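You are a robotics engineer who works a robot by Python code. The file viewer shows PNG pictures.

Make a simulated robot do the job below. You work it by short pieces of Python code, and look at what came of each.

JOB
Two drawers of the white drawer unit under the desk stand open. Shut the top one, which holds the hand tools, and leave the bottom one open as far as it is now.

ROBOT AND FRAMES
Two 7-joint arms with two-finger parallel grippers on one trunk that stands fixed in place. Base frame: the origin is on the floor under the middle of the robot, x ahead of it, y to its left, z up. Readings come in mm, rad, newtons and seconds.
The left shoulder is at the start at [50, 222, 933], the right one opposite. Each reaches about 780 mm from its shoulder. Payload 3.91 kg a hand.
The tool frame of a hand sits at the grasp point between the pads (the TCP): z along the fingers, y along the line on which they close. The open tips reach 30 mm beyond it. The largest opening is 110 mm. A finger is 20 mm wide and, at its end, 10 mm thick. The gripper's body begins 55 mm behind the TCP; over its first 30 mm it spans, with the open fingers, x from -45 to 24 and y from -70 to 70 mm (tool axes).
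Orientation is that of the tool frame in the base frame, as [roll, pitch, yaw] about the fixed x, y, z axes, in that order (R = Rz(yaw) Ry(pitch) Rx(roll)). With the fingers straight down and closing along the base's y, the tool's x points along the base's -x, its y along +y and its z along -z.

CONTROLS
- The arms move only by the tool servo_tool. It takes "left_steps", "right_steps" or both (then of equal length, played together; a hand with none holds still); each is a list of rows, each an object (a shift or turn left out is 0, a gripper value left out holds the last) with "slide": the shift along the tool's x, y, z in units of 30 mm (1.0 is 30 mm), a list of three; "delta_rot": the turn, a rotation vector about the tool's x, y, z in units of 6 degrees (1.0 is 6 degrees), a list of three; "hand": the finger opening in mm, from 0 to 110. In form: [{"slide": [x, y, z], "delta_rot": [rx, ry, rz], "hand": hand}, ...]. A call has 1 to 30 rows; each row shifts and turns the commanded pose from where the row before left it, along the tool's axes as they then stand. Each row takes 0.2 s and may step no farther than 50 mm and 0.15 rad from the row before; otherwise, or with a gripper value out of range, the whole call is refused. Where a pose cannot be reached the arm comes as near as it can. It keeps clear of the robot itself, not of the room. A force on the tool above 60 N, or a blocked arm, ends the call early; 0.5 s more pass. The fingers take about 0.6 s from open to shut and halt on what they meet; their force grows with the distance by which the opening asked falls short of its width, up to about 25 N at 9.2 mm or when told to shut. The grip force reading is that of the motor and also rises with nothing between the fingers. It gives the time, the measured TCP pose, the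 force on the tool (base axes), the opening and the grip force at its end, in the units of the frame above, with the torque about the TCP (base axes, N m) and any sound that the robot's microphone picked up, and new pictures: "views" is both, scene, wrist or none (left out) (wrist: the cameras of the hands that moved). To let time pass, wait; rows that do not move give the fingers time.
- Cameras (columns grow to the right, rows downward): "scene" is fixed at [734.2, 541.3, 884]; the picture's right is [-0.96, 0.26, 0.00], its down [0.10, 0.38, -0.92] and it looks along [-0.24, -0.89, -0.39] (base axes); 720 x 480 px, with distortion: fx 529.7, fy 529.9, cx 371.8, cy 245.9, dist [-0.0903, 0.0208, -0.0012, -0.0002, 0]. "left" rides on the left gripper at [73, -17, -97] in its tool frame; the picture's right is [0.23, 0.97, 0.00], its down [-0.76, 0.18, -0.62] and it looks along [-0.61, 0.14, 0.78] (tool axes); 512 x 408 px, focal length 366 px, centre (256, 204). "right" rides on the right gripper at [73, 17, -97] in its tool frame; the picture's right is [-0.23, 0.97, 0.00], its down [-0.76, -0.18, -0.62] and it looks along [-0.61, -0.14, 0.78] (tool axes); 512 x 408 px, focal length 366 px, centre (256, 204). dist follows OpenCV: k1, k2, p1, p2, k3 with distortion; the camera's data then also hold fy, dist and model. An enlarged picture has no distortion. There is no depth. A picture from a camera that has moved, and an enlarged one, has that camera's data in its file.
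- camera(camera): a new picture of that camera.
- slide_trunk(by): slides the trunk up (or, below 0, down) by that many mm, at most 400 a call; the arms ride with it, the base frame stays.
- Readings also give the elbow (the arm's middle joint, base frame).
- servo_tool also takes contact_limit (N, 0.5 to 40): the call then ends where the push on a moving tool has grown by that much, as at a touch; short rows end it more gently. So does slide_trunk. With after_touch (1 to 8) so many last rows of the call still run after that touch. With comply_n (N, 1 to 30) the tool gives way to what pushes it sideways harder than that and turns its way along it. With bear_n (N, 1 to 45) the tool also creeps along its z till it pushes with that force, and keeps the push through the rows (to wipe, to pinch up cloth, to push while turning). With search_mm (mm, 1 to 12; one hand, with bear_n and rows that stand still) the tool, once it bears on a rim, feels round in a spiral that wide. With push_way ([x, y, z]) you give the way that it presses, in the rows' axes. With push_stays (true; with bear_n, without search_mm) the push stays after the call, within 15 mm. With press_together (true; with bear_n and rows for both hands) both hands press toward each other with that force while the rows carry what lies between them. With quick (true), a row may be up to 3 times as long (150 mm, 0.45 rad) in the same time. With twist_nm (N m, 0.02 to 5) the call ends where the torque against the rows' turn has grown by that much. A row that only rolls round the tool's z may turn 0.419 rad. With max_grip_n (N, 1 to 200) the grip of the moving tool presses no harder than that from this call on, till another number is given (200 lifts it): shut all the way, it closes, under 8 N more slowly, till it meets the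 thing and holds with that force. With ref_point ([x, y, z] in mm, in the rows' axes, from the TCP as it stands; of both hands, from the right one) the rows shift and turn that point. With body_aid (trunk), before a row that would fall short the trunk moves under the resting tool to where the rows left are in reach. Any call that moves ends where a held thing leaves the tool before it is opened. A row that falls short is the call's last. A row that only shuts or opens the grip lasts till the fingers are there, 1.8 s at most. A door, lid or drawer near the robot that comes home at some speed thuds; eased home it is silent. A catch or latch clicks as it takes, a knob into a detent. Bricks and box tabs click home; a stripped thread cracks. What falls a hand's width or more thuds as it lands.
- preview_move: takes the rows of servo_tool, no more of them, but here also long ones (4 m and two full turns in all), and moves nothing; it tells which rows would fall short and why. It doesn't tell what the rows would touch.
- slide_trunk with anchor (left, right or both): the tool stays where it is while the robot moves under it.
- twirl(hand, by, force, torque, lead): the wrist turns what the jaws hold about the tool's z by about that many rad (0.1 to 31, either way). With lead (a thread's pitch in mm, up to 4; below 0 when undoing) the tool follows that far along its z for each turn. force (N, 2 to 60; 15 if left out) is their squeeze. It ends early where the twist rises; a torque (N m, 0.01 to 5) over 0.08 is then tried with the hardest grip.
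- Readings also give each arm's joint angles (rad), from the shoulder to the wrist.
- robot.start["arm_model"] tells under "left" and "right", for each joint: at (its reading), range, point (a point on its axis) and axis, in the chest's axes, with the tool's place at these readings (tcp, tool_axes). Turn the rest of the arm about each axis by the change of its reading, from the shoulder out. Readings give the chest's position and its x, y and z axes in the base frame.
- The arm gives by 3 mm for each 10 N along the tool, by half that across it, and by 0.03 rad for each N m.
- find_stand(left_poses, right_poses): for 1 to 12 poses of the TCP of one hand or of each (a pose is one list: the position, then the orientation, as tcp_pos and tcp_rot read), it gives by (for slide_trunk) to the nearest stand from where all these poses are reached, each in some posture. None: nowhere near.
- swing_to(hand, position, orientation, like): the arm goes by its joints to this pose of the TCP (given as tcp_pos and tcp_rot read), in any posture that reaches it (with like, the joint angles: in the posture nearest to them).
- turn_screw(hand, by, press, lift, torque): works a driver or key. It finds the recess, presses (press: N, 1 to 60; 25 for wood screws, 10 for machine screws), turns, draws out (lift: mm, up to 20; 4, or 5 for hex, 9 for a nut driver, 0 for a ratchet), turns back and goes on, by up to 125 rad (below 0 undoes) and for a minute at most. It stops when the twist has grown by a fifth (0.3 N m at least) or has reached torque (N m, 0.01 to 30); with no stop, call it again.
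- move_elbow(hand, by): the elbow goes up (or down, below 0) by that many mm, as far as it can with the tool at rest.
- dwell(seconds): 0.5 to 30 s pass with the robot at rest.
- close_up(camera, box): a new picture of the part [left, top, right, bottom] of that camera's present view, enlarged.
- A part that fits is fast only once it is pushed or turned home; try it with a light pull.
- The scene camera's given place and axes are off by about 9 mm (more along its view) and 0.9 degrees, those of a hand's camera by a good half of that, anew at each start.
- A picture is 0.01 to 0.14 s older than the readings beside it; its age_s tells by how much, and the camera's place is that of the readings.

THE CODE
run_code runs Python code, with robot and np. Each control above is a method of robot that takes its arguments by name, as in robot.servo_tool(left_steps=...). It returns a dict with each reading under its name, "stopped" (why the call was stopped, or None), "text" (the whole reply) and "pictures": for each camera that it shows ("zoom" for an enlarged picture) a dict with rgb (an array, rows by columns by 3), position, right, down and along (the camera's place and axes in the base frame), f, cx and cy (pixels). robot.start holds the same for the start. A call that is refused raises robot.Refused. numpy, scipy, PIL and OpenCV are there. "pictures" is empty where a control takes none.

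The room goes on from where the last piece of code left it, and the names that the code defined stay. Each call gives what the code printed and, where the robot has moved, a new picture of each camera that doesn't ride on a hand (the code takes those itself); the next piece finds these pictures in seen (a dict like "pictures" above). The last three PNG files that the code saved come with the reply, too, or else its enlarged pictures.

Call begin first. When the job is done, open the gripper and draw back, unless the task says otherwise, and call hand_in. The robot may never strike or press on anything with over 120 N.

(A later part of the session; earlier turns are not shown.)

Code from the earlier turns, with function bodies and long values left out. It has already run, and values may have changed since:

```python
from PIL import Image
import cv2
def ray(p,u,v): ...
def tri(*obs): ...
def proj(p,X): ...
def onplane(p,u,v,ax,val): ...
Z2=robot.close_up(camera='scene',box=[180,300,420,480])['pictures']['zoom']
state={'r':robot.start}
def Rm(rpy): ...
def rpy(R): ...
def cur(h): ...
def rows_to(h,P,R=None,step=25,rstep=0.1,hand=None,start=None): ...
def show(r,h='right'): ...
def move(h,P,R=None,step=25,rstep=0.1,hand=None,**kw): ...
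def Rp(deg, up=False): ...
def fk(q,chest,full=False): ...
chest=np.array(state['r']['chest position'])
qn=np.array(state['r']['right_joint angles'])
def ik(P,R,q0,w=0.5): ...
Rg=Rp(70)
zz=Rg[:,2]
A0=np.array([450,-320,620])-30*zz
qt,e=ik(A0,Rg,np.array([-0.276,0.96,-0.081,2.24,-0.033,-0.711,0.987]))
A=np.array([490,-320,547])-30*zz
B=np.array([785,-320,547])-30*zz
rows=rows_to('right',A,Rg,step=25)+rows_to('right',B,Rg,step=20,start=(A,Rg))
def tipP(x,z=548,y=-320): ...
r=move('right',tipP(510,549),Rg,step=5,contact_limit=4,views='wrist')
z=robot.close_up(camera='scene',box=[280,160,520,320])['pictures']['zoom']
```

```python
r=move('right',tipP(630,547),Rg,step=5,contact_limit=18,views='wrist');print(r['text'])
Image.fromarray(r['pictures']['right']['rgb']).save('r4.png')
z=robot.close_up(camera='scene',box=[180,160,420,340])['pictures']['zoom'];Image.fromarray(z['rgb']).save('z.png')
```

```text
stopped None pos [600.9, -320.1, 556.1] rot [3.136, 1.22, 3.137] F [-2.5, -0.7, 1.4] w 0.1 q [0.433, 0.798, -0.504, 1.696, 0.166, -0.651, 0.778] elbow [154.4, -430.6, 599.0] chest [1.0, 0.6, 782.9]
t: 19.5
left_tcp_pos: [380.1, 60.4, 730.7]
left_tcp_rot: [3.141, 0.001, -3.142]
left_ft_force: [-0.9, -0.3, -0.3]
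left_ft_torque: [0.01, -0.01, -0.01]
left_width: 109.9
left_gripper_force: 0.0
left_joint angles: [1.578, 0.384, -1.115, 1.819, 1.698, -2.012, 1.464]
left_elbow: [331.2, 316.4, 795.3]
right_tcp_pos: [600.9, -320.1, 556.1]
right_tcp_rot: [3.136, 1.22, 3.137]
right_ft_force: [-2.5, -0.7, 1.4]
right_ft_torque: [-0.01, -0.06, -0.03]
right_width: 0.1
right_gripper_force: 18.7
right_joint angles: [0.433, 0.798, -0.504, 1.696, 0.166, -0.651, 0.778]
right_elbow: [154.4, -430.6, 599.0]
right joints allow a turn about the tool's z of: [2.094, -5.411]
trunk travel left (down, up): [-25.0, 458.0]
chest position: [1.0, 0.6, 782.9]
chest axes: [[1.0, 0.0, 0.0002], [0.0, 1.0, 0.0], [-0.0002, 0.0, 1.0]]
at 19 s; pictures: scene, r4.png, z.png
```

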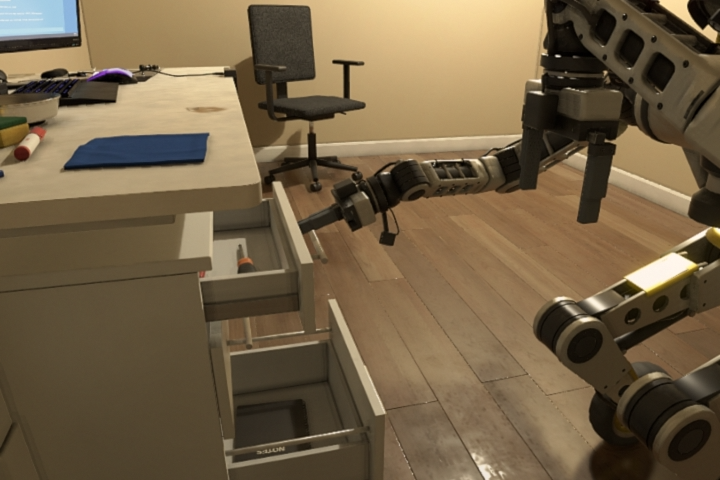

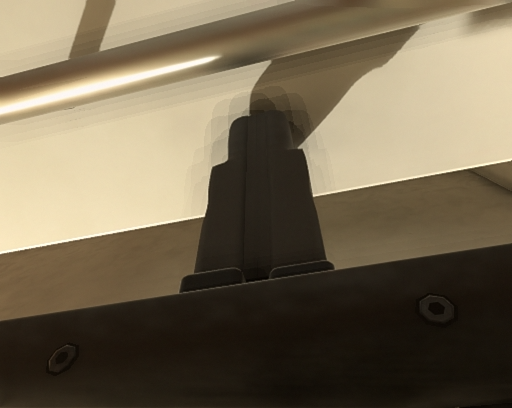

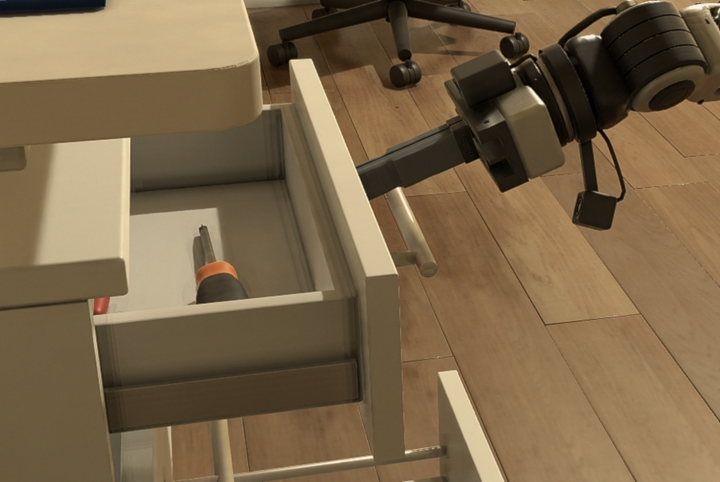

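```python
r=move('right',tipP(735,547),Rg,step=5,contact_limit=12,views='wrist');print([l for l in r['text'].split('\n') if 'sound' in l.lower() or 'heard' in l.lower()])
Image.fromarray(r['pictures']['right']['rgb']).save('r4.png')
z=robot.close_up(camera='scene',box=[180,160,420,340])['pictures']['zoom'];Image.fromarray(z['rgb']).save('z.png')
```

```text
stopped None pos [706.3, -321.2, 559.0] rot [3.139, 1.22, 3.139] F [-4.0, 0.8, -1.3] w 0.1 q [0.803, 0.586, -0.667, 1.155, 0.323, -0.487, 0.56] elbow [244.1, -378.1, 619.2] chest [1.1, 0.5, 782.9]
[]
at 24 s; pictures: scene, r4.png, z.png
```

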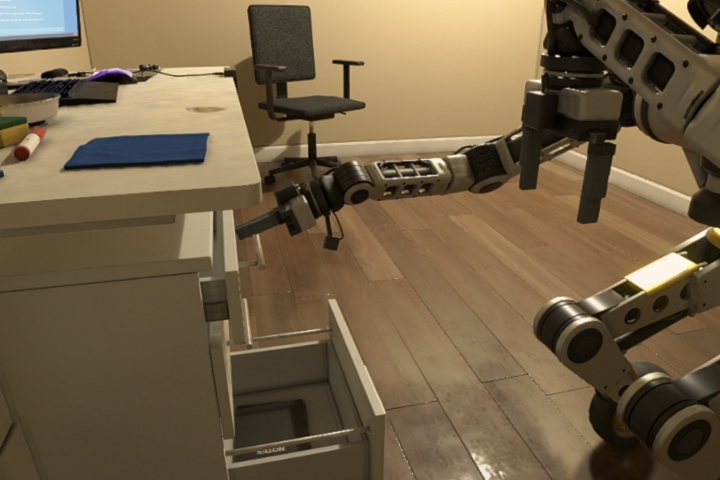

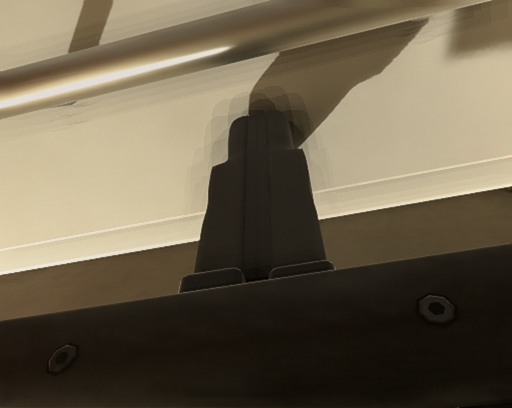

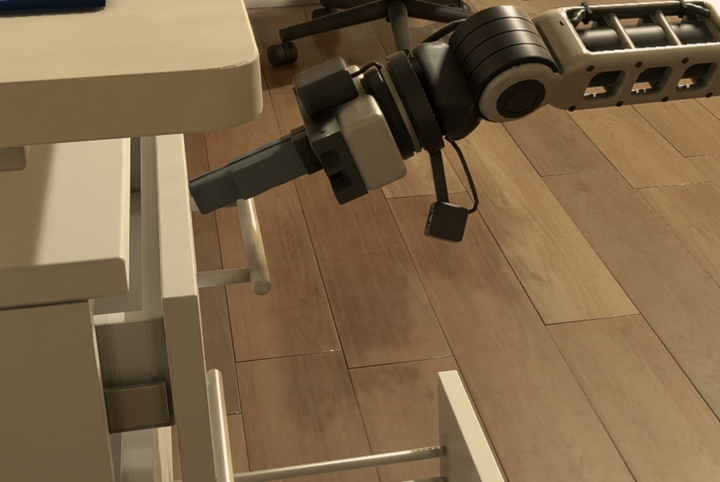

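```python
r=move('right',tipP(780,547),Rg,step=2,contact_limit=10,views='wrist');print(r['text'])
Image.fromarray(r['pictures']['right']['rgb']).save('r4.png')
z=robot.close_up(camera='scene',box=[180,160,420,340])['pictures']['zoom'];Image.fromarray(z['rgb']).save('z.png')
```

```text
stopped stopped in row 19 (right hand): the force on the tool changed by as much as was asked; the commanded pose now lies on the row's line, as far along as the tool got pos [737.4, -318.2, 556.8] rot [3.139, 1.219, 3.139] F [-0.7, -0.3, 0.4] w 0.1 q [0.93, 0.499, -0.73, 0.913, 0.405, -0.391, 0.469] elbow [272.7, -353.4, 634.0] chest [1.1, 0.6, 782.9]
t: 28.5
left_tcp_pos: [380.1, 60.4, 730.7]
left_tcp_rot: [3.141, 0.001, -3.142]
left_ft_force: [0.0, -0.4, -1.4]
left_ft_torque: [-0.01, 0.0, -0.01]
left_width: 109.9
left_gripper_force: 0.0
left_joint angles: [1.578, 0.384, -1.115, 1.819, 1.698, -2.012, 1.464]
left_elbow: [331.2, 316.4, 795.3]
right_tcp_pos: [737.4, -318.2, 556.8]
right_tcp_rot: [3.139, 1.219, 3.139]
right_ft_force: [-0.7, -0.3, 0.4]
right_ft_torque: [-0.02, -0.04, -0.03]
right_width: 0.1
right_gripper_force: 18.4
right_joint angles: [0.93, 0.499, -0.73, 0.913, 0.405, -0.391, 0.469]
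right_elbow: [272.7, -353.4, 634.0]
right joints allow a turn about the tool's z of: [5.236, -5.76]
trunk travel left (down, up): [-26.0, 457.0]
chest position: [1.1, 0.6, 782.9]
chest axes: [[1.0, 0.0, 0.0001], [0.0, 1.0, 0.0], [-0.0001, 0.0, 1.0]]
heard: click
stopped in row 19 (right hand): the force on the tool changed by as much as was asked; the commanded pose now lies on the row's line, as far along as the tool got
at 29 s; pictures: scene, r4.png, z.png
```

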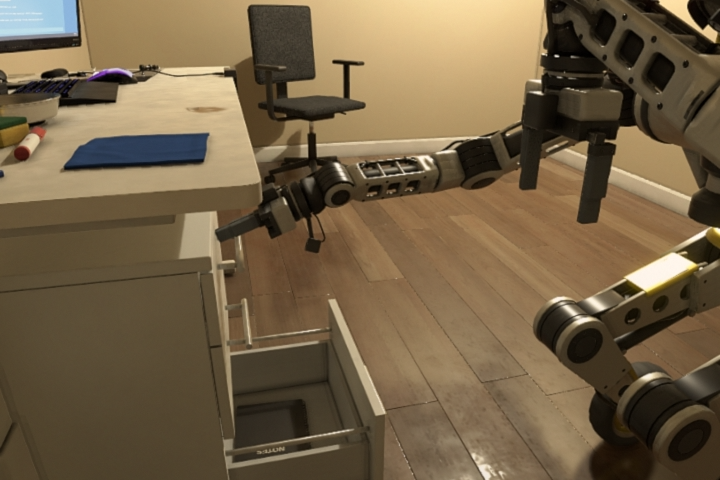

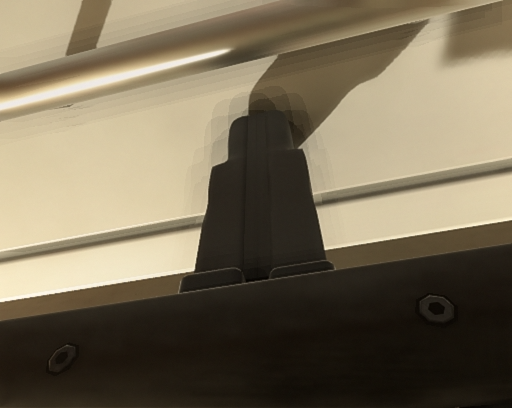

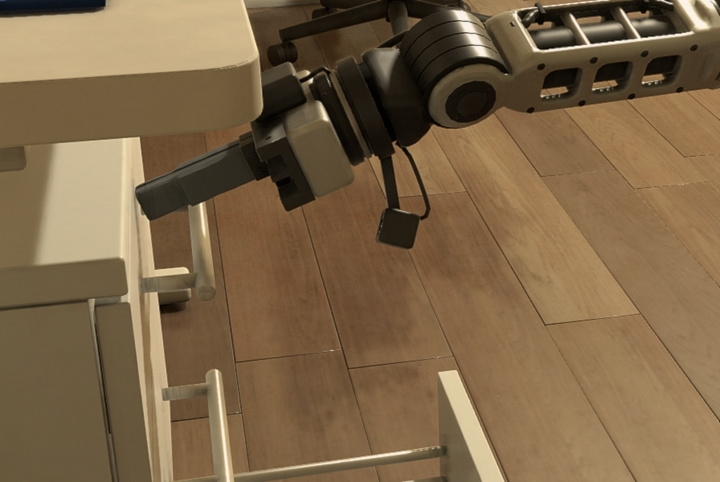

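```python
z=robot.close_up(camera='scene',box=[160,250,280,330])['pictures']['zoom'];Image.fromarray(z['rgb']).save('za.png')
z=robot.close_up(camera='scene',box=[160,310,280,390])['pictures']['zoom'];Image.fromarray(z['rgb']).save('zb.png')
z=robot.close_up(camera='scene',box=[160,380,280,460])['pictures']['zoom'];Image.fromarray(z['rgb']).save('zc.png')
```

```text
at 29 s; pictures: za.png, zb.png, zc.png
```

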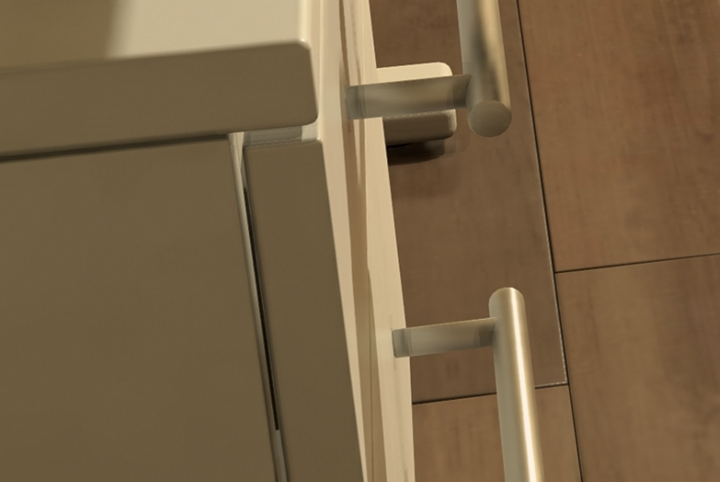

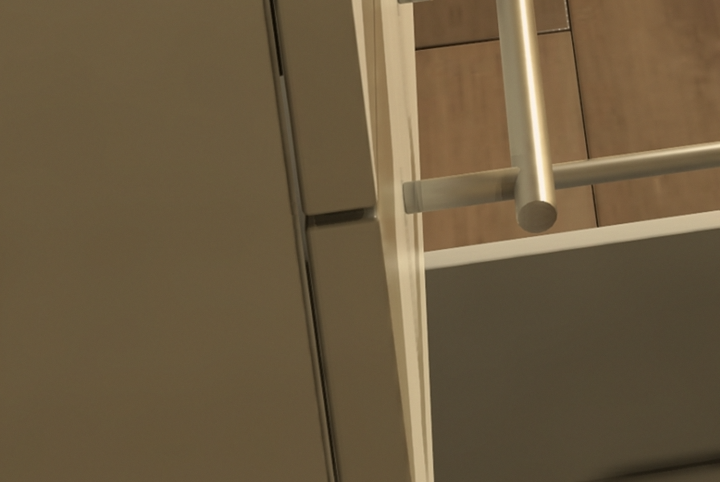

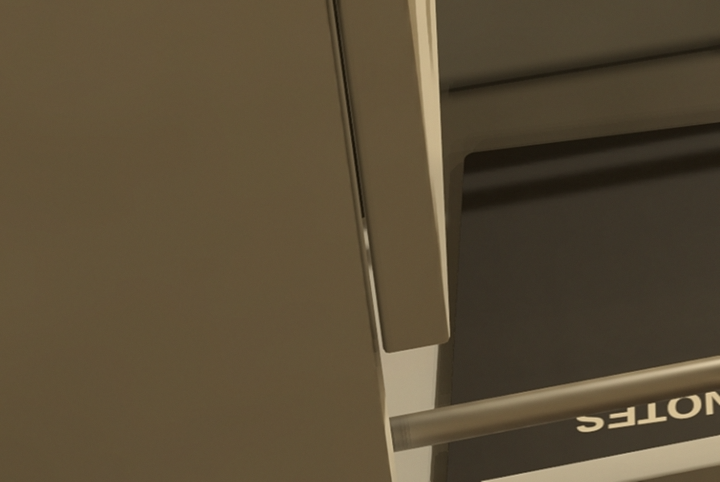

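```python
r=move('right',tipP(700,549),Rg,step=8)
r=move('right',tipP(470,620),Rg,step=18)
r=robot.servo_tool(right_steps=[{'hand':110}]);state['r']=r
r=robot.dwell(seconds=5);state['r']=r;show(r);print([l for l in r['text'].split('\n') if 'heard' in l])
Z2b=robot.close_up(camera='scene',box=[180,300,420,480])['pictures']['zoom']
Image.fromarray(np.hstack([Z2['rgb'],Z2b['rgb']])).save('cmp.png')
g=lambda z:cv2.cvtColor(z['rgb'],cv2.COLOR_RGB2GRAY).astype(np.float32)[150:470,450:640]
print('bottom front shift px',cv2.phaseCorrelate(g(Z2),g(Z2b)))
z=robot.close_up(camera='scene',box=[130,250,310,370])['pictures']['zoom'];Image.fromarray(z['rgb']).save('za.png')
Image.fromarray(robot.camera(camera='right')['pictures']['right']['rgb']).save('r5.png')
```

```text
stopped None pos [672.8, -320.0, 559.7] rot [3.137, 1.219, 3.139] F [-0.2, -0.3, 0.2] w 0.1 q [0.682, 0.649, -0.597, 1.344, 0.272, -0.555, 0.611] elbow [217.3, -392.6, 604.8] chest [1.1, 0.6, 782.9]
stopped None pos [442.0, -320.4, 628.9] rot [-3.141, 1.229, 3.141] F [-0.8, 0.3, -0.5] w 0.1 q [-0.307, 1.19, 0.073, 2.395, 0.141, -0.841, 1.094] elbow [33.9, -498.4, 670.7] chest [-0.6, -0.6, 782.2]
stopped None pos [441.8, -320.3, 628.8] rot [-3.141, 1.229, 3.141] F [0.2, -0.1, -0.5] w 109.9 q [-0.307, 1.189, 0.073, 2.396, 0.141, -0.843, 1.093] elbow [35.0, -500.3, 672.5] chest [-0.6, -0.6, 782.3]
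[]
bottom front shift px ((-0.004011665090473571, 0.0020252138509420092), 0.9814523980021477)
at 40 s; pictures: scene, cmp.png, za.png, r5.png
```

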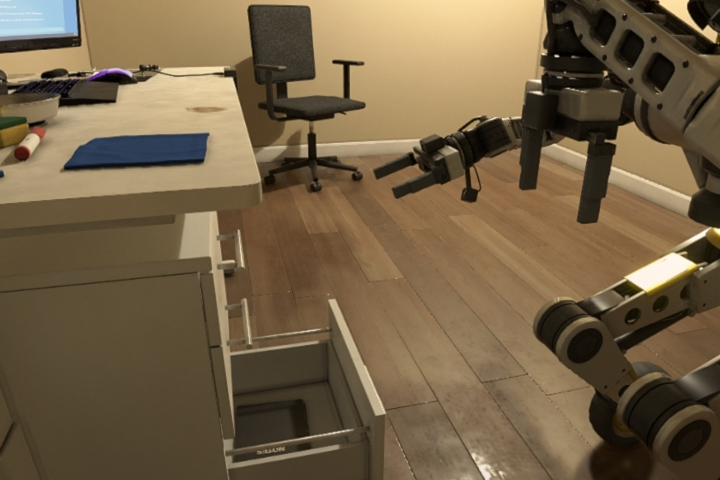

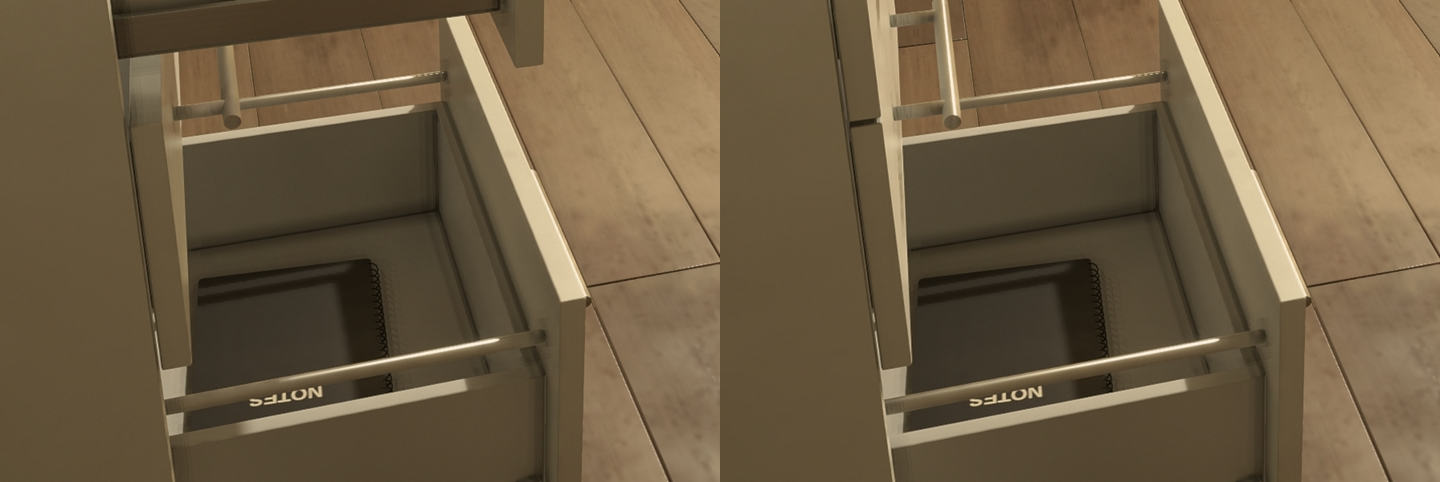

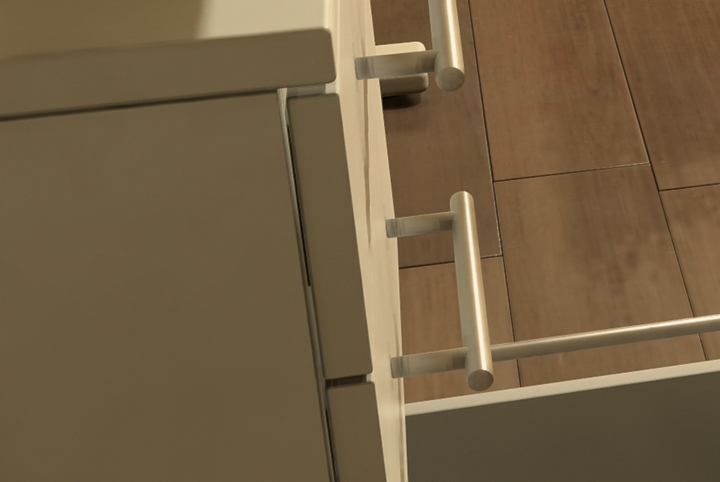

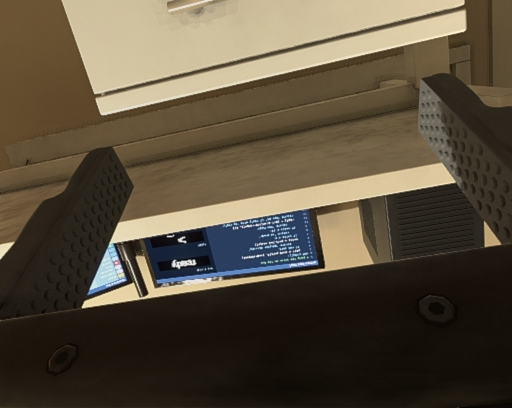

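Request:
hand_in()

```text
Handed in.
```

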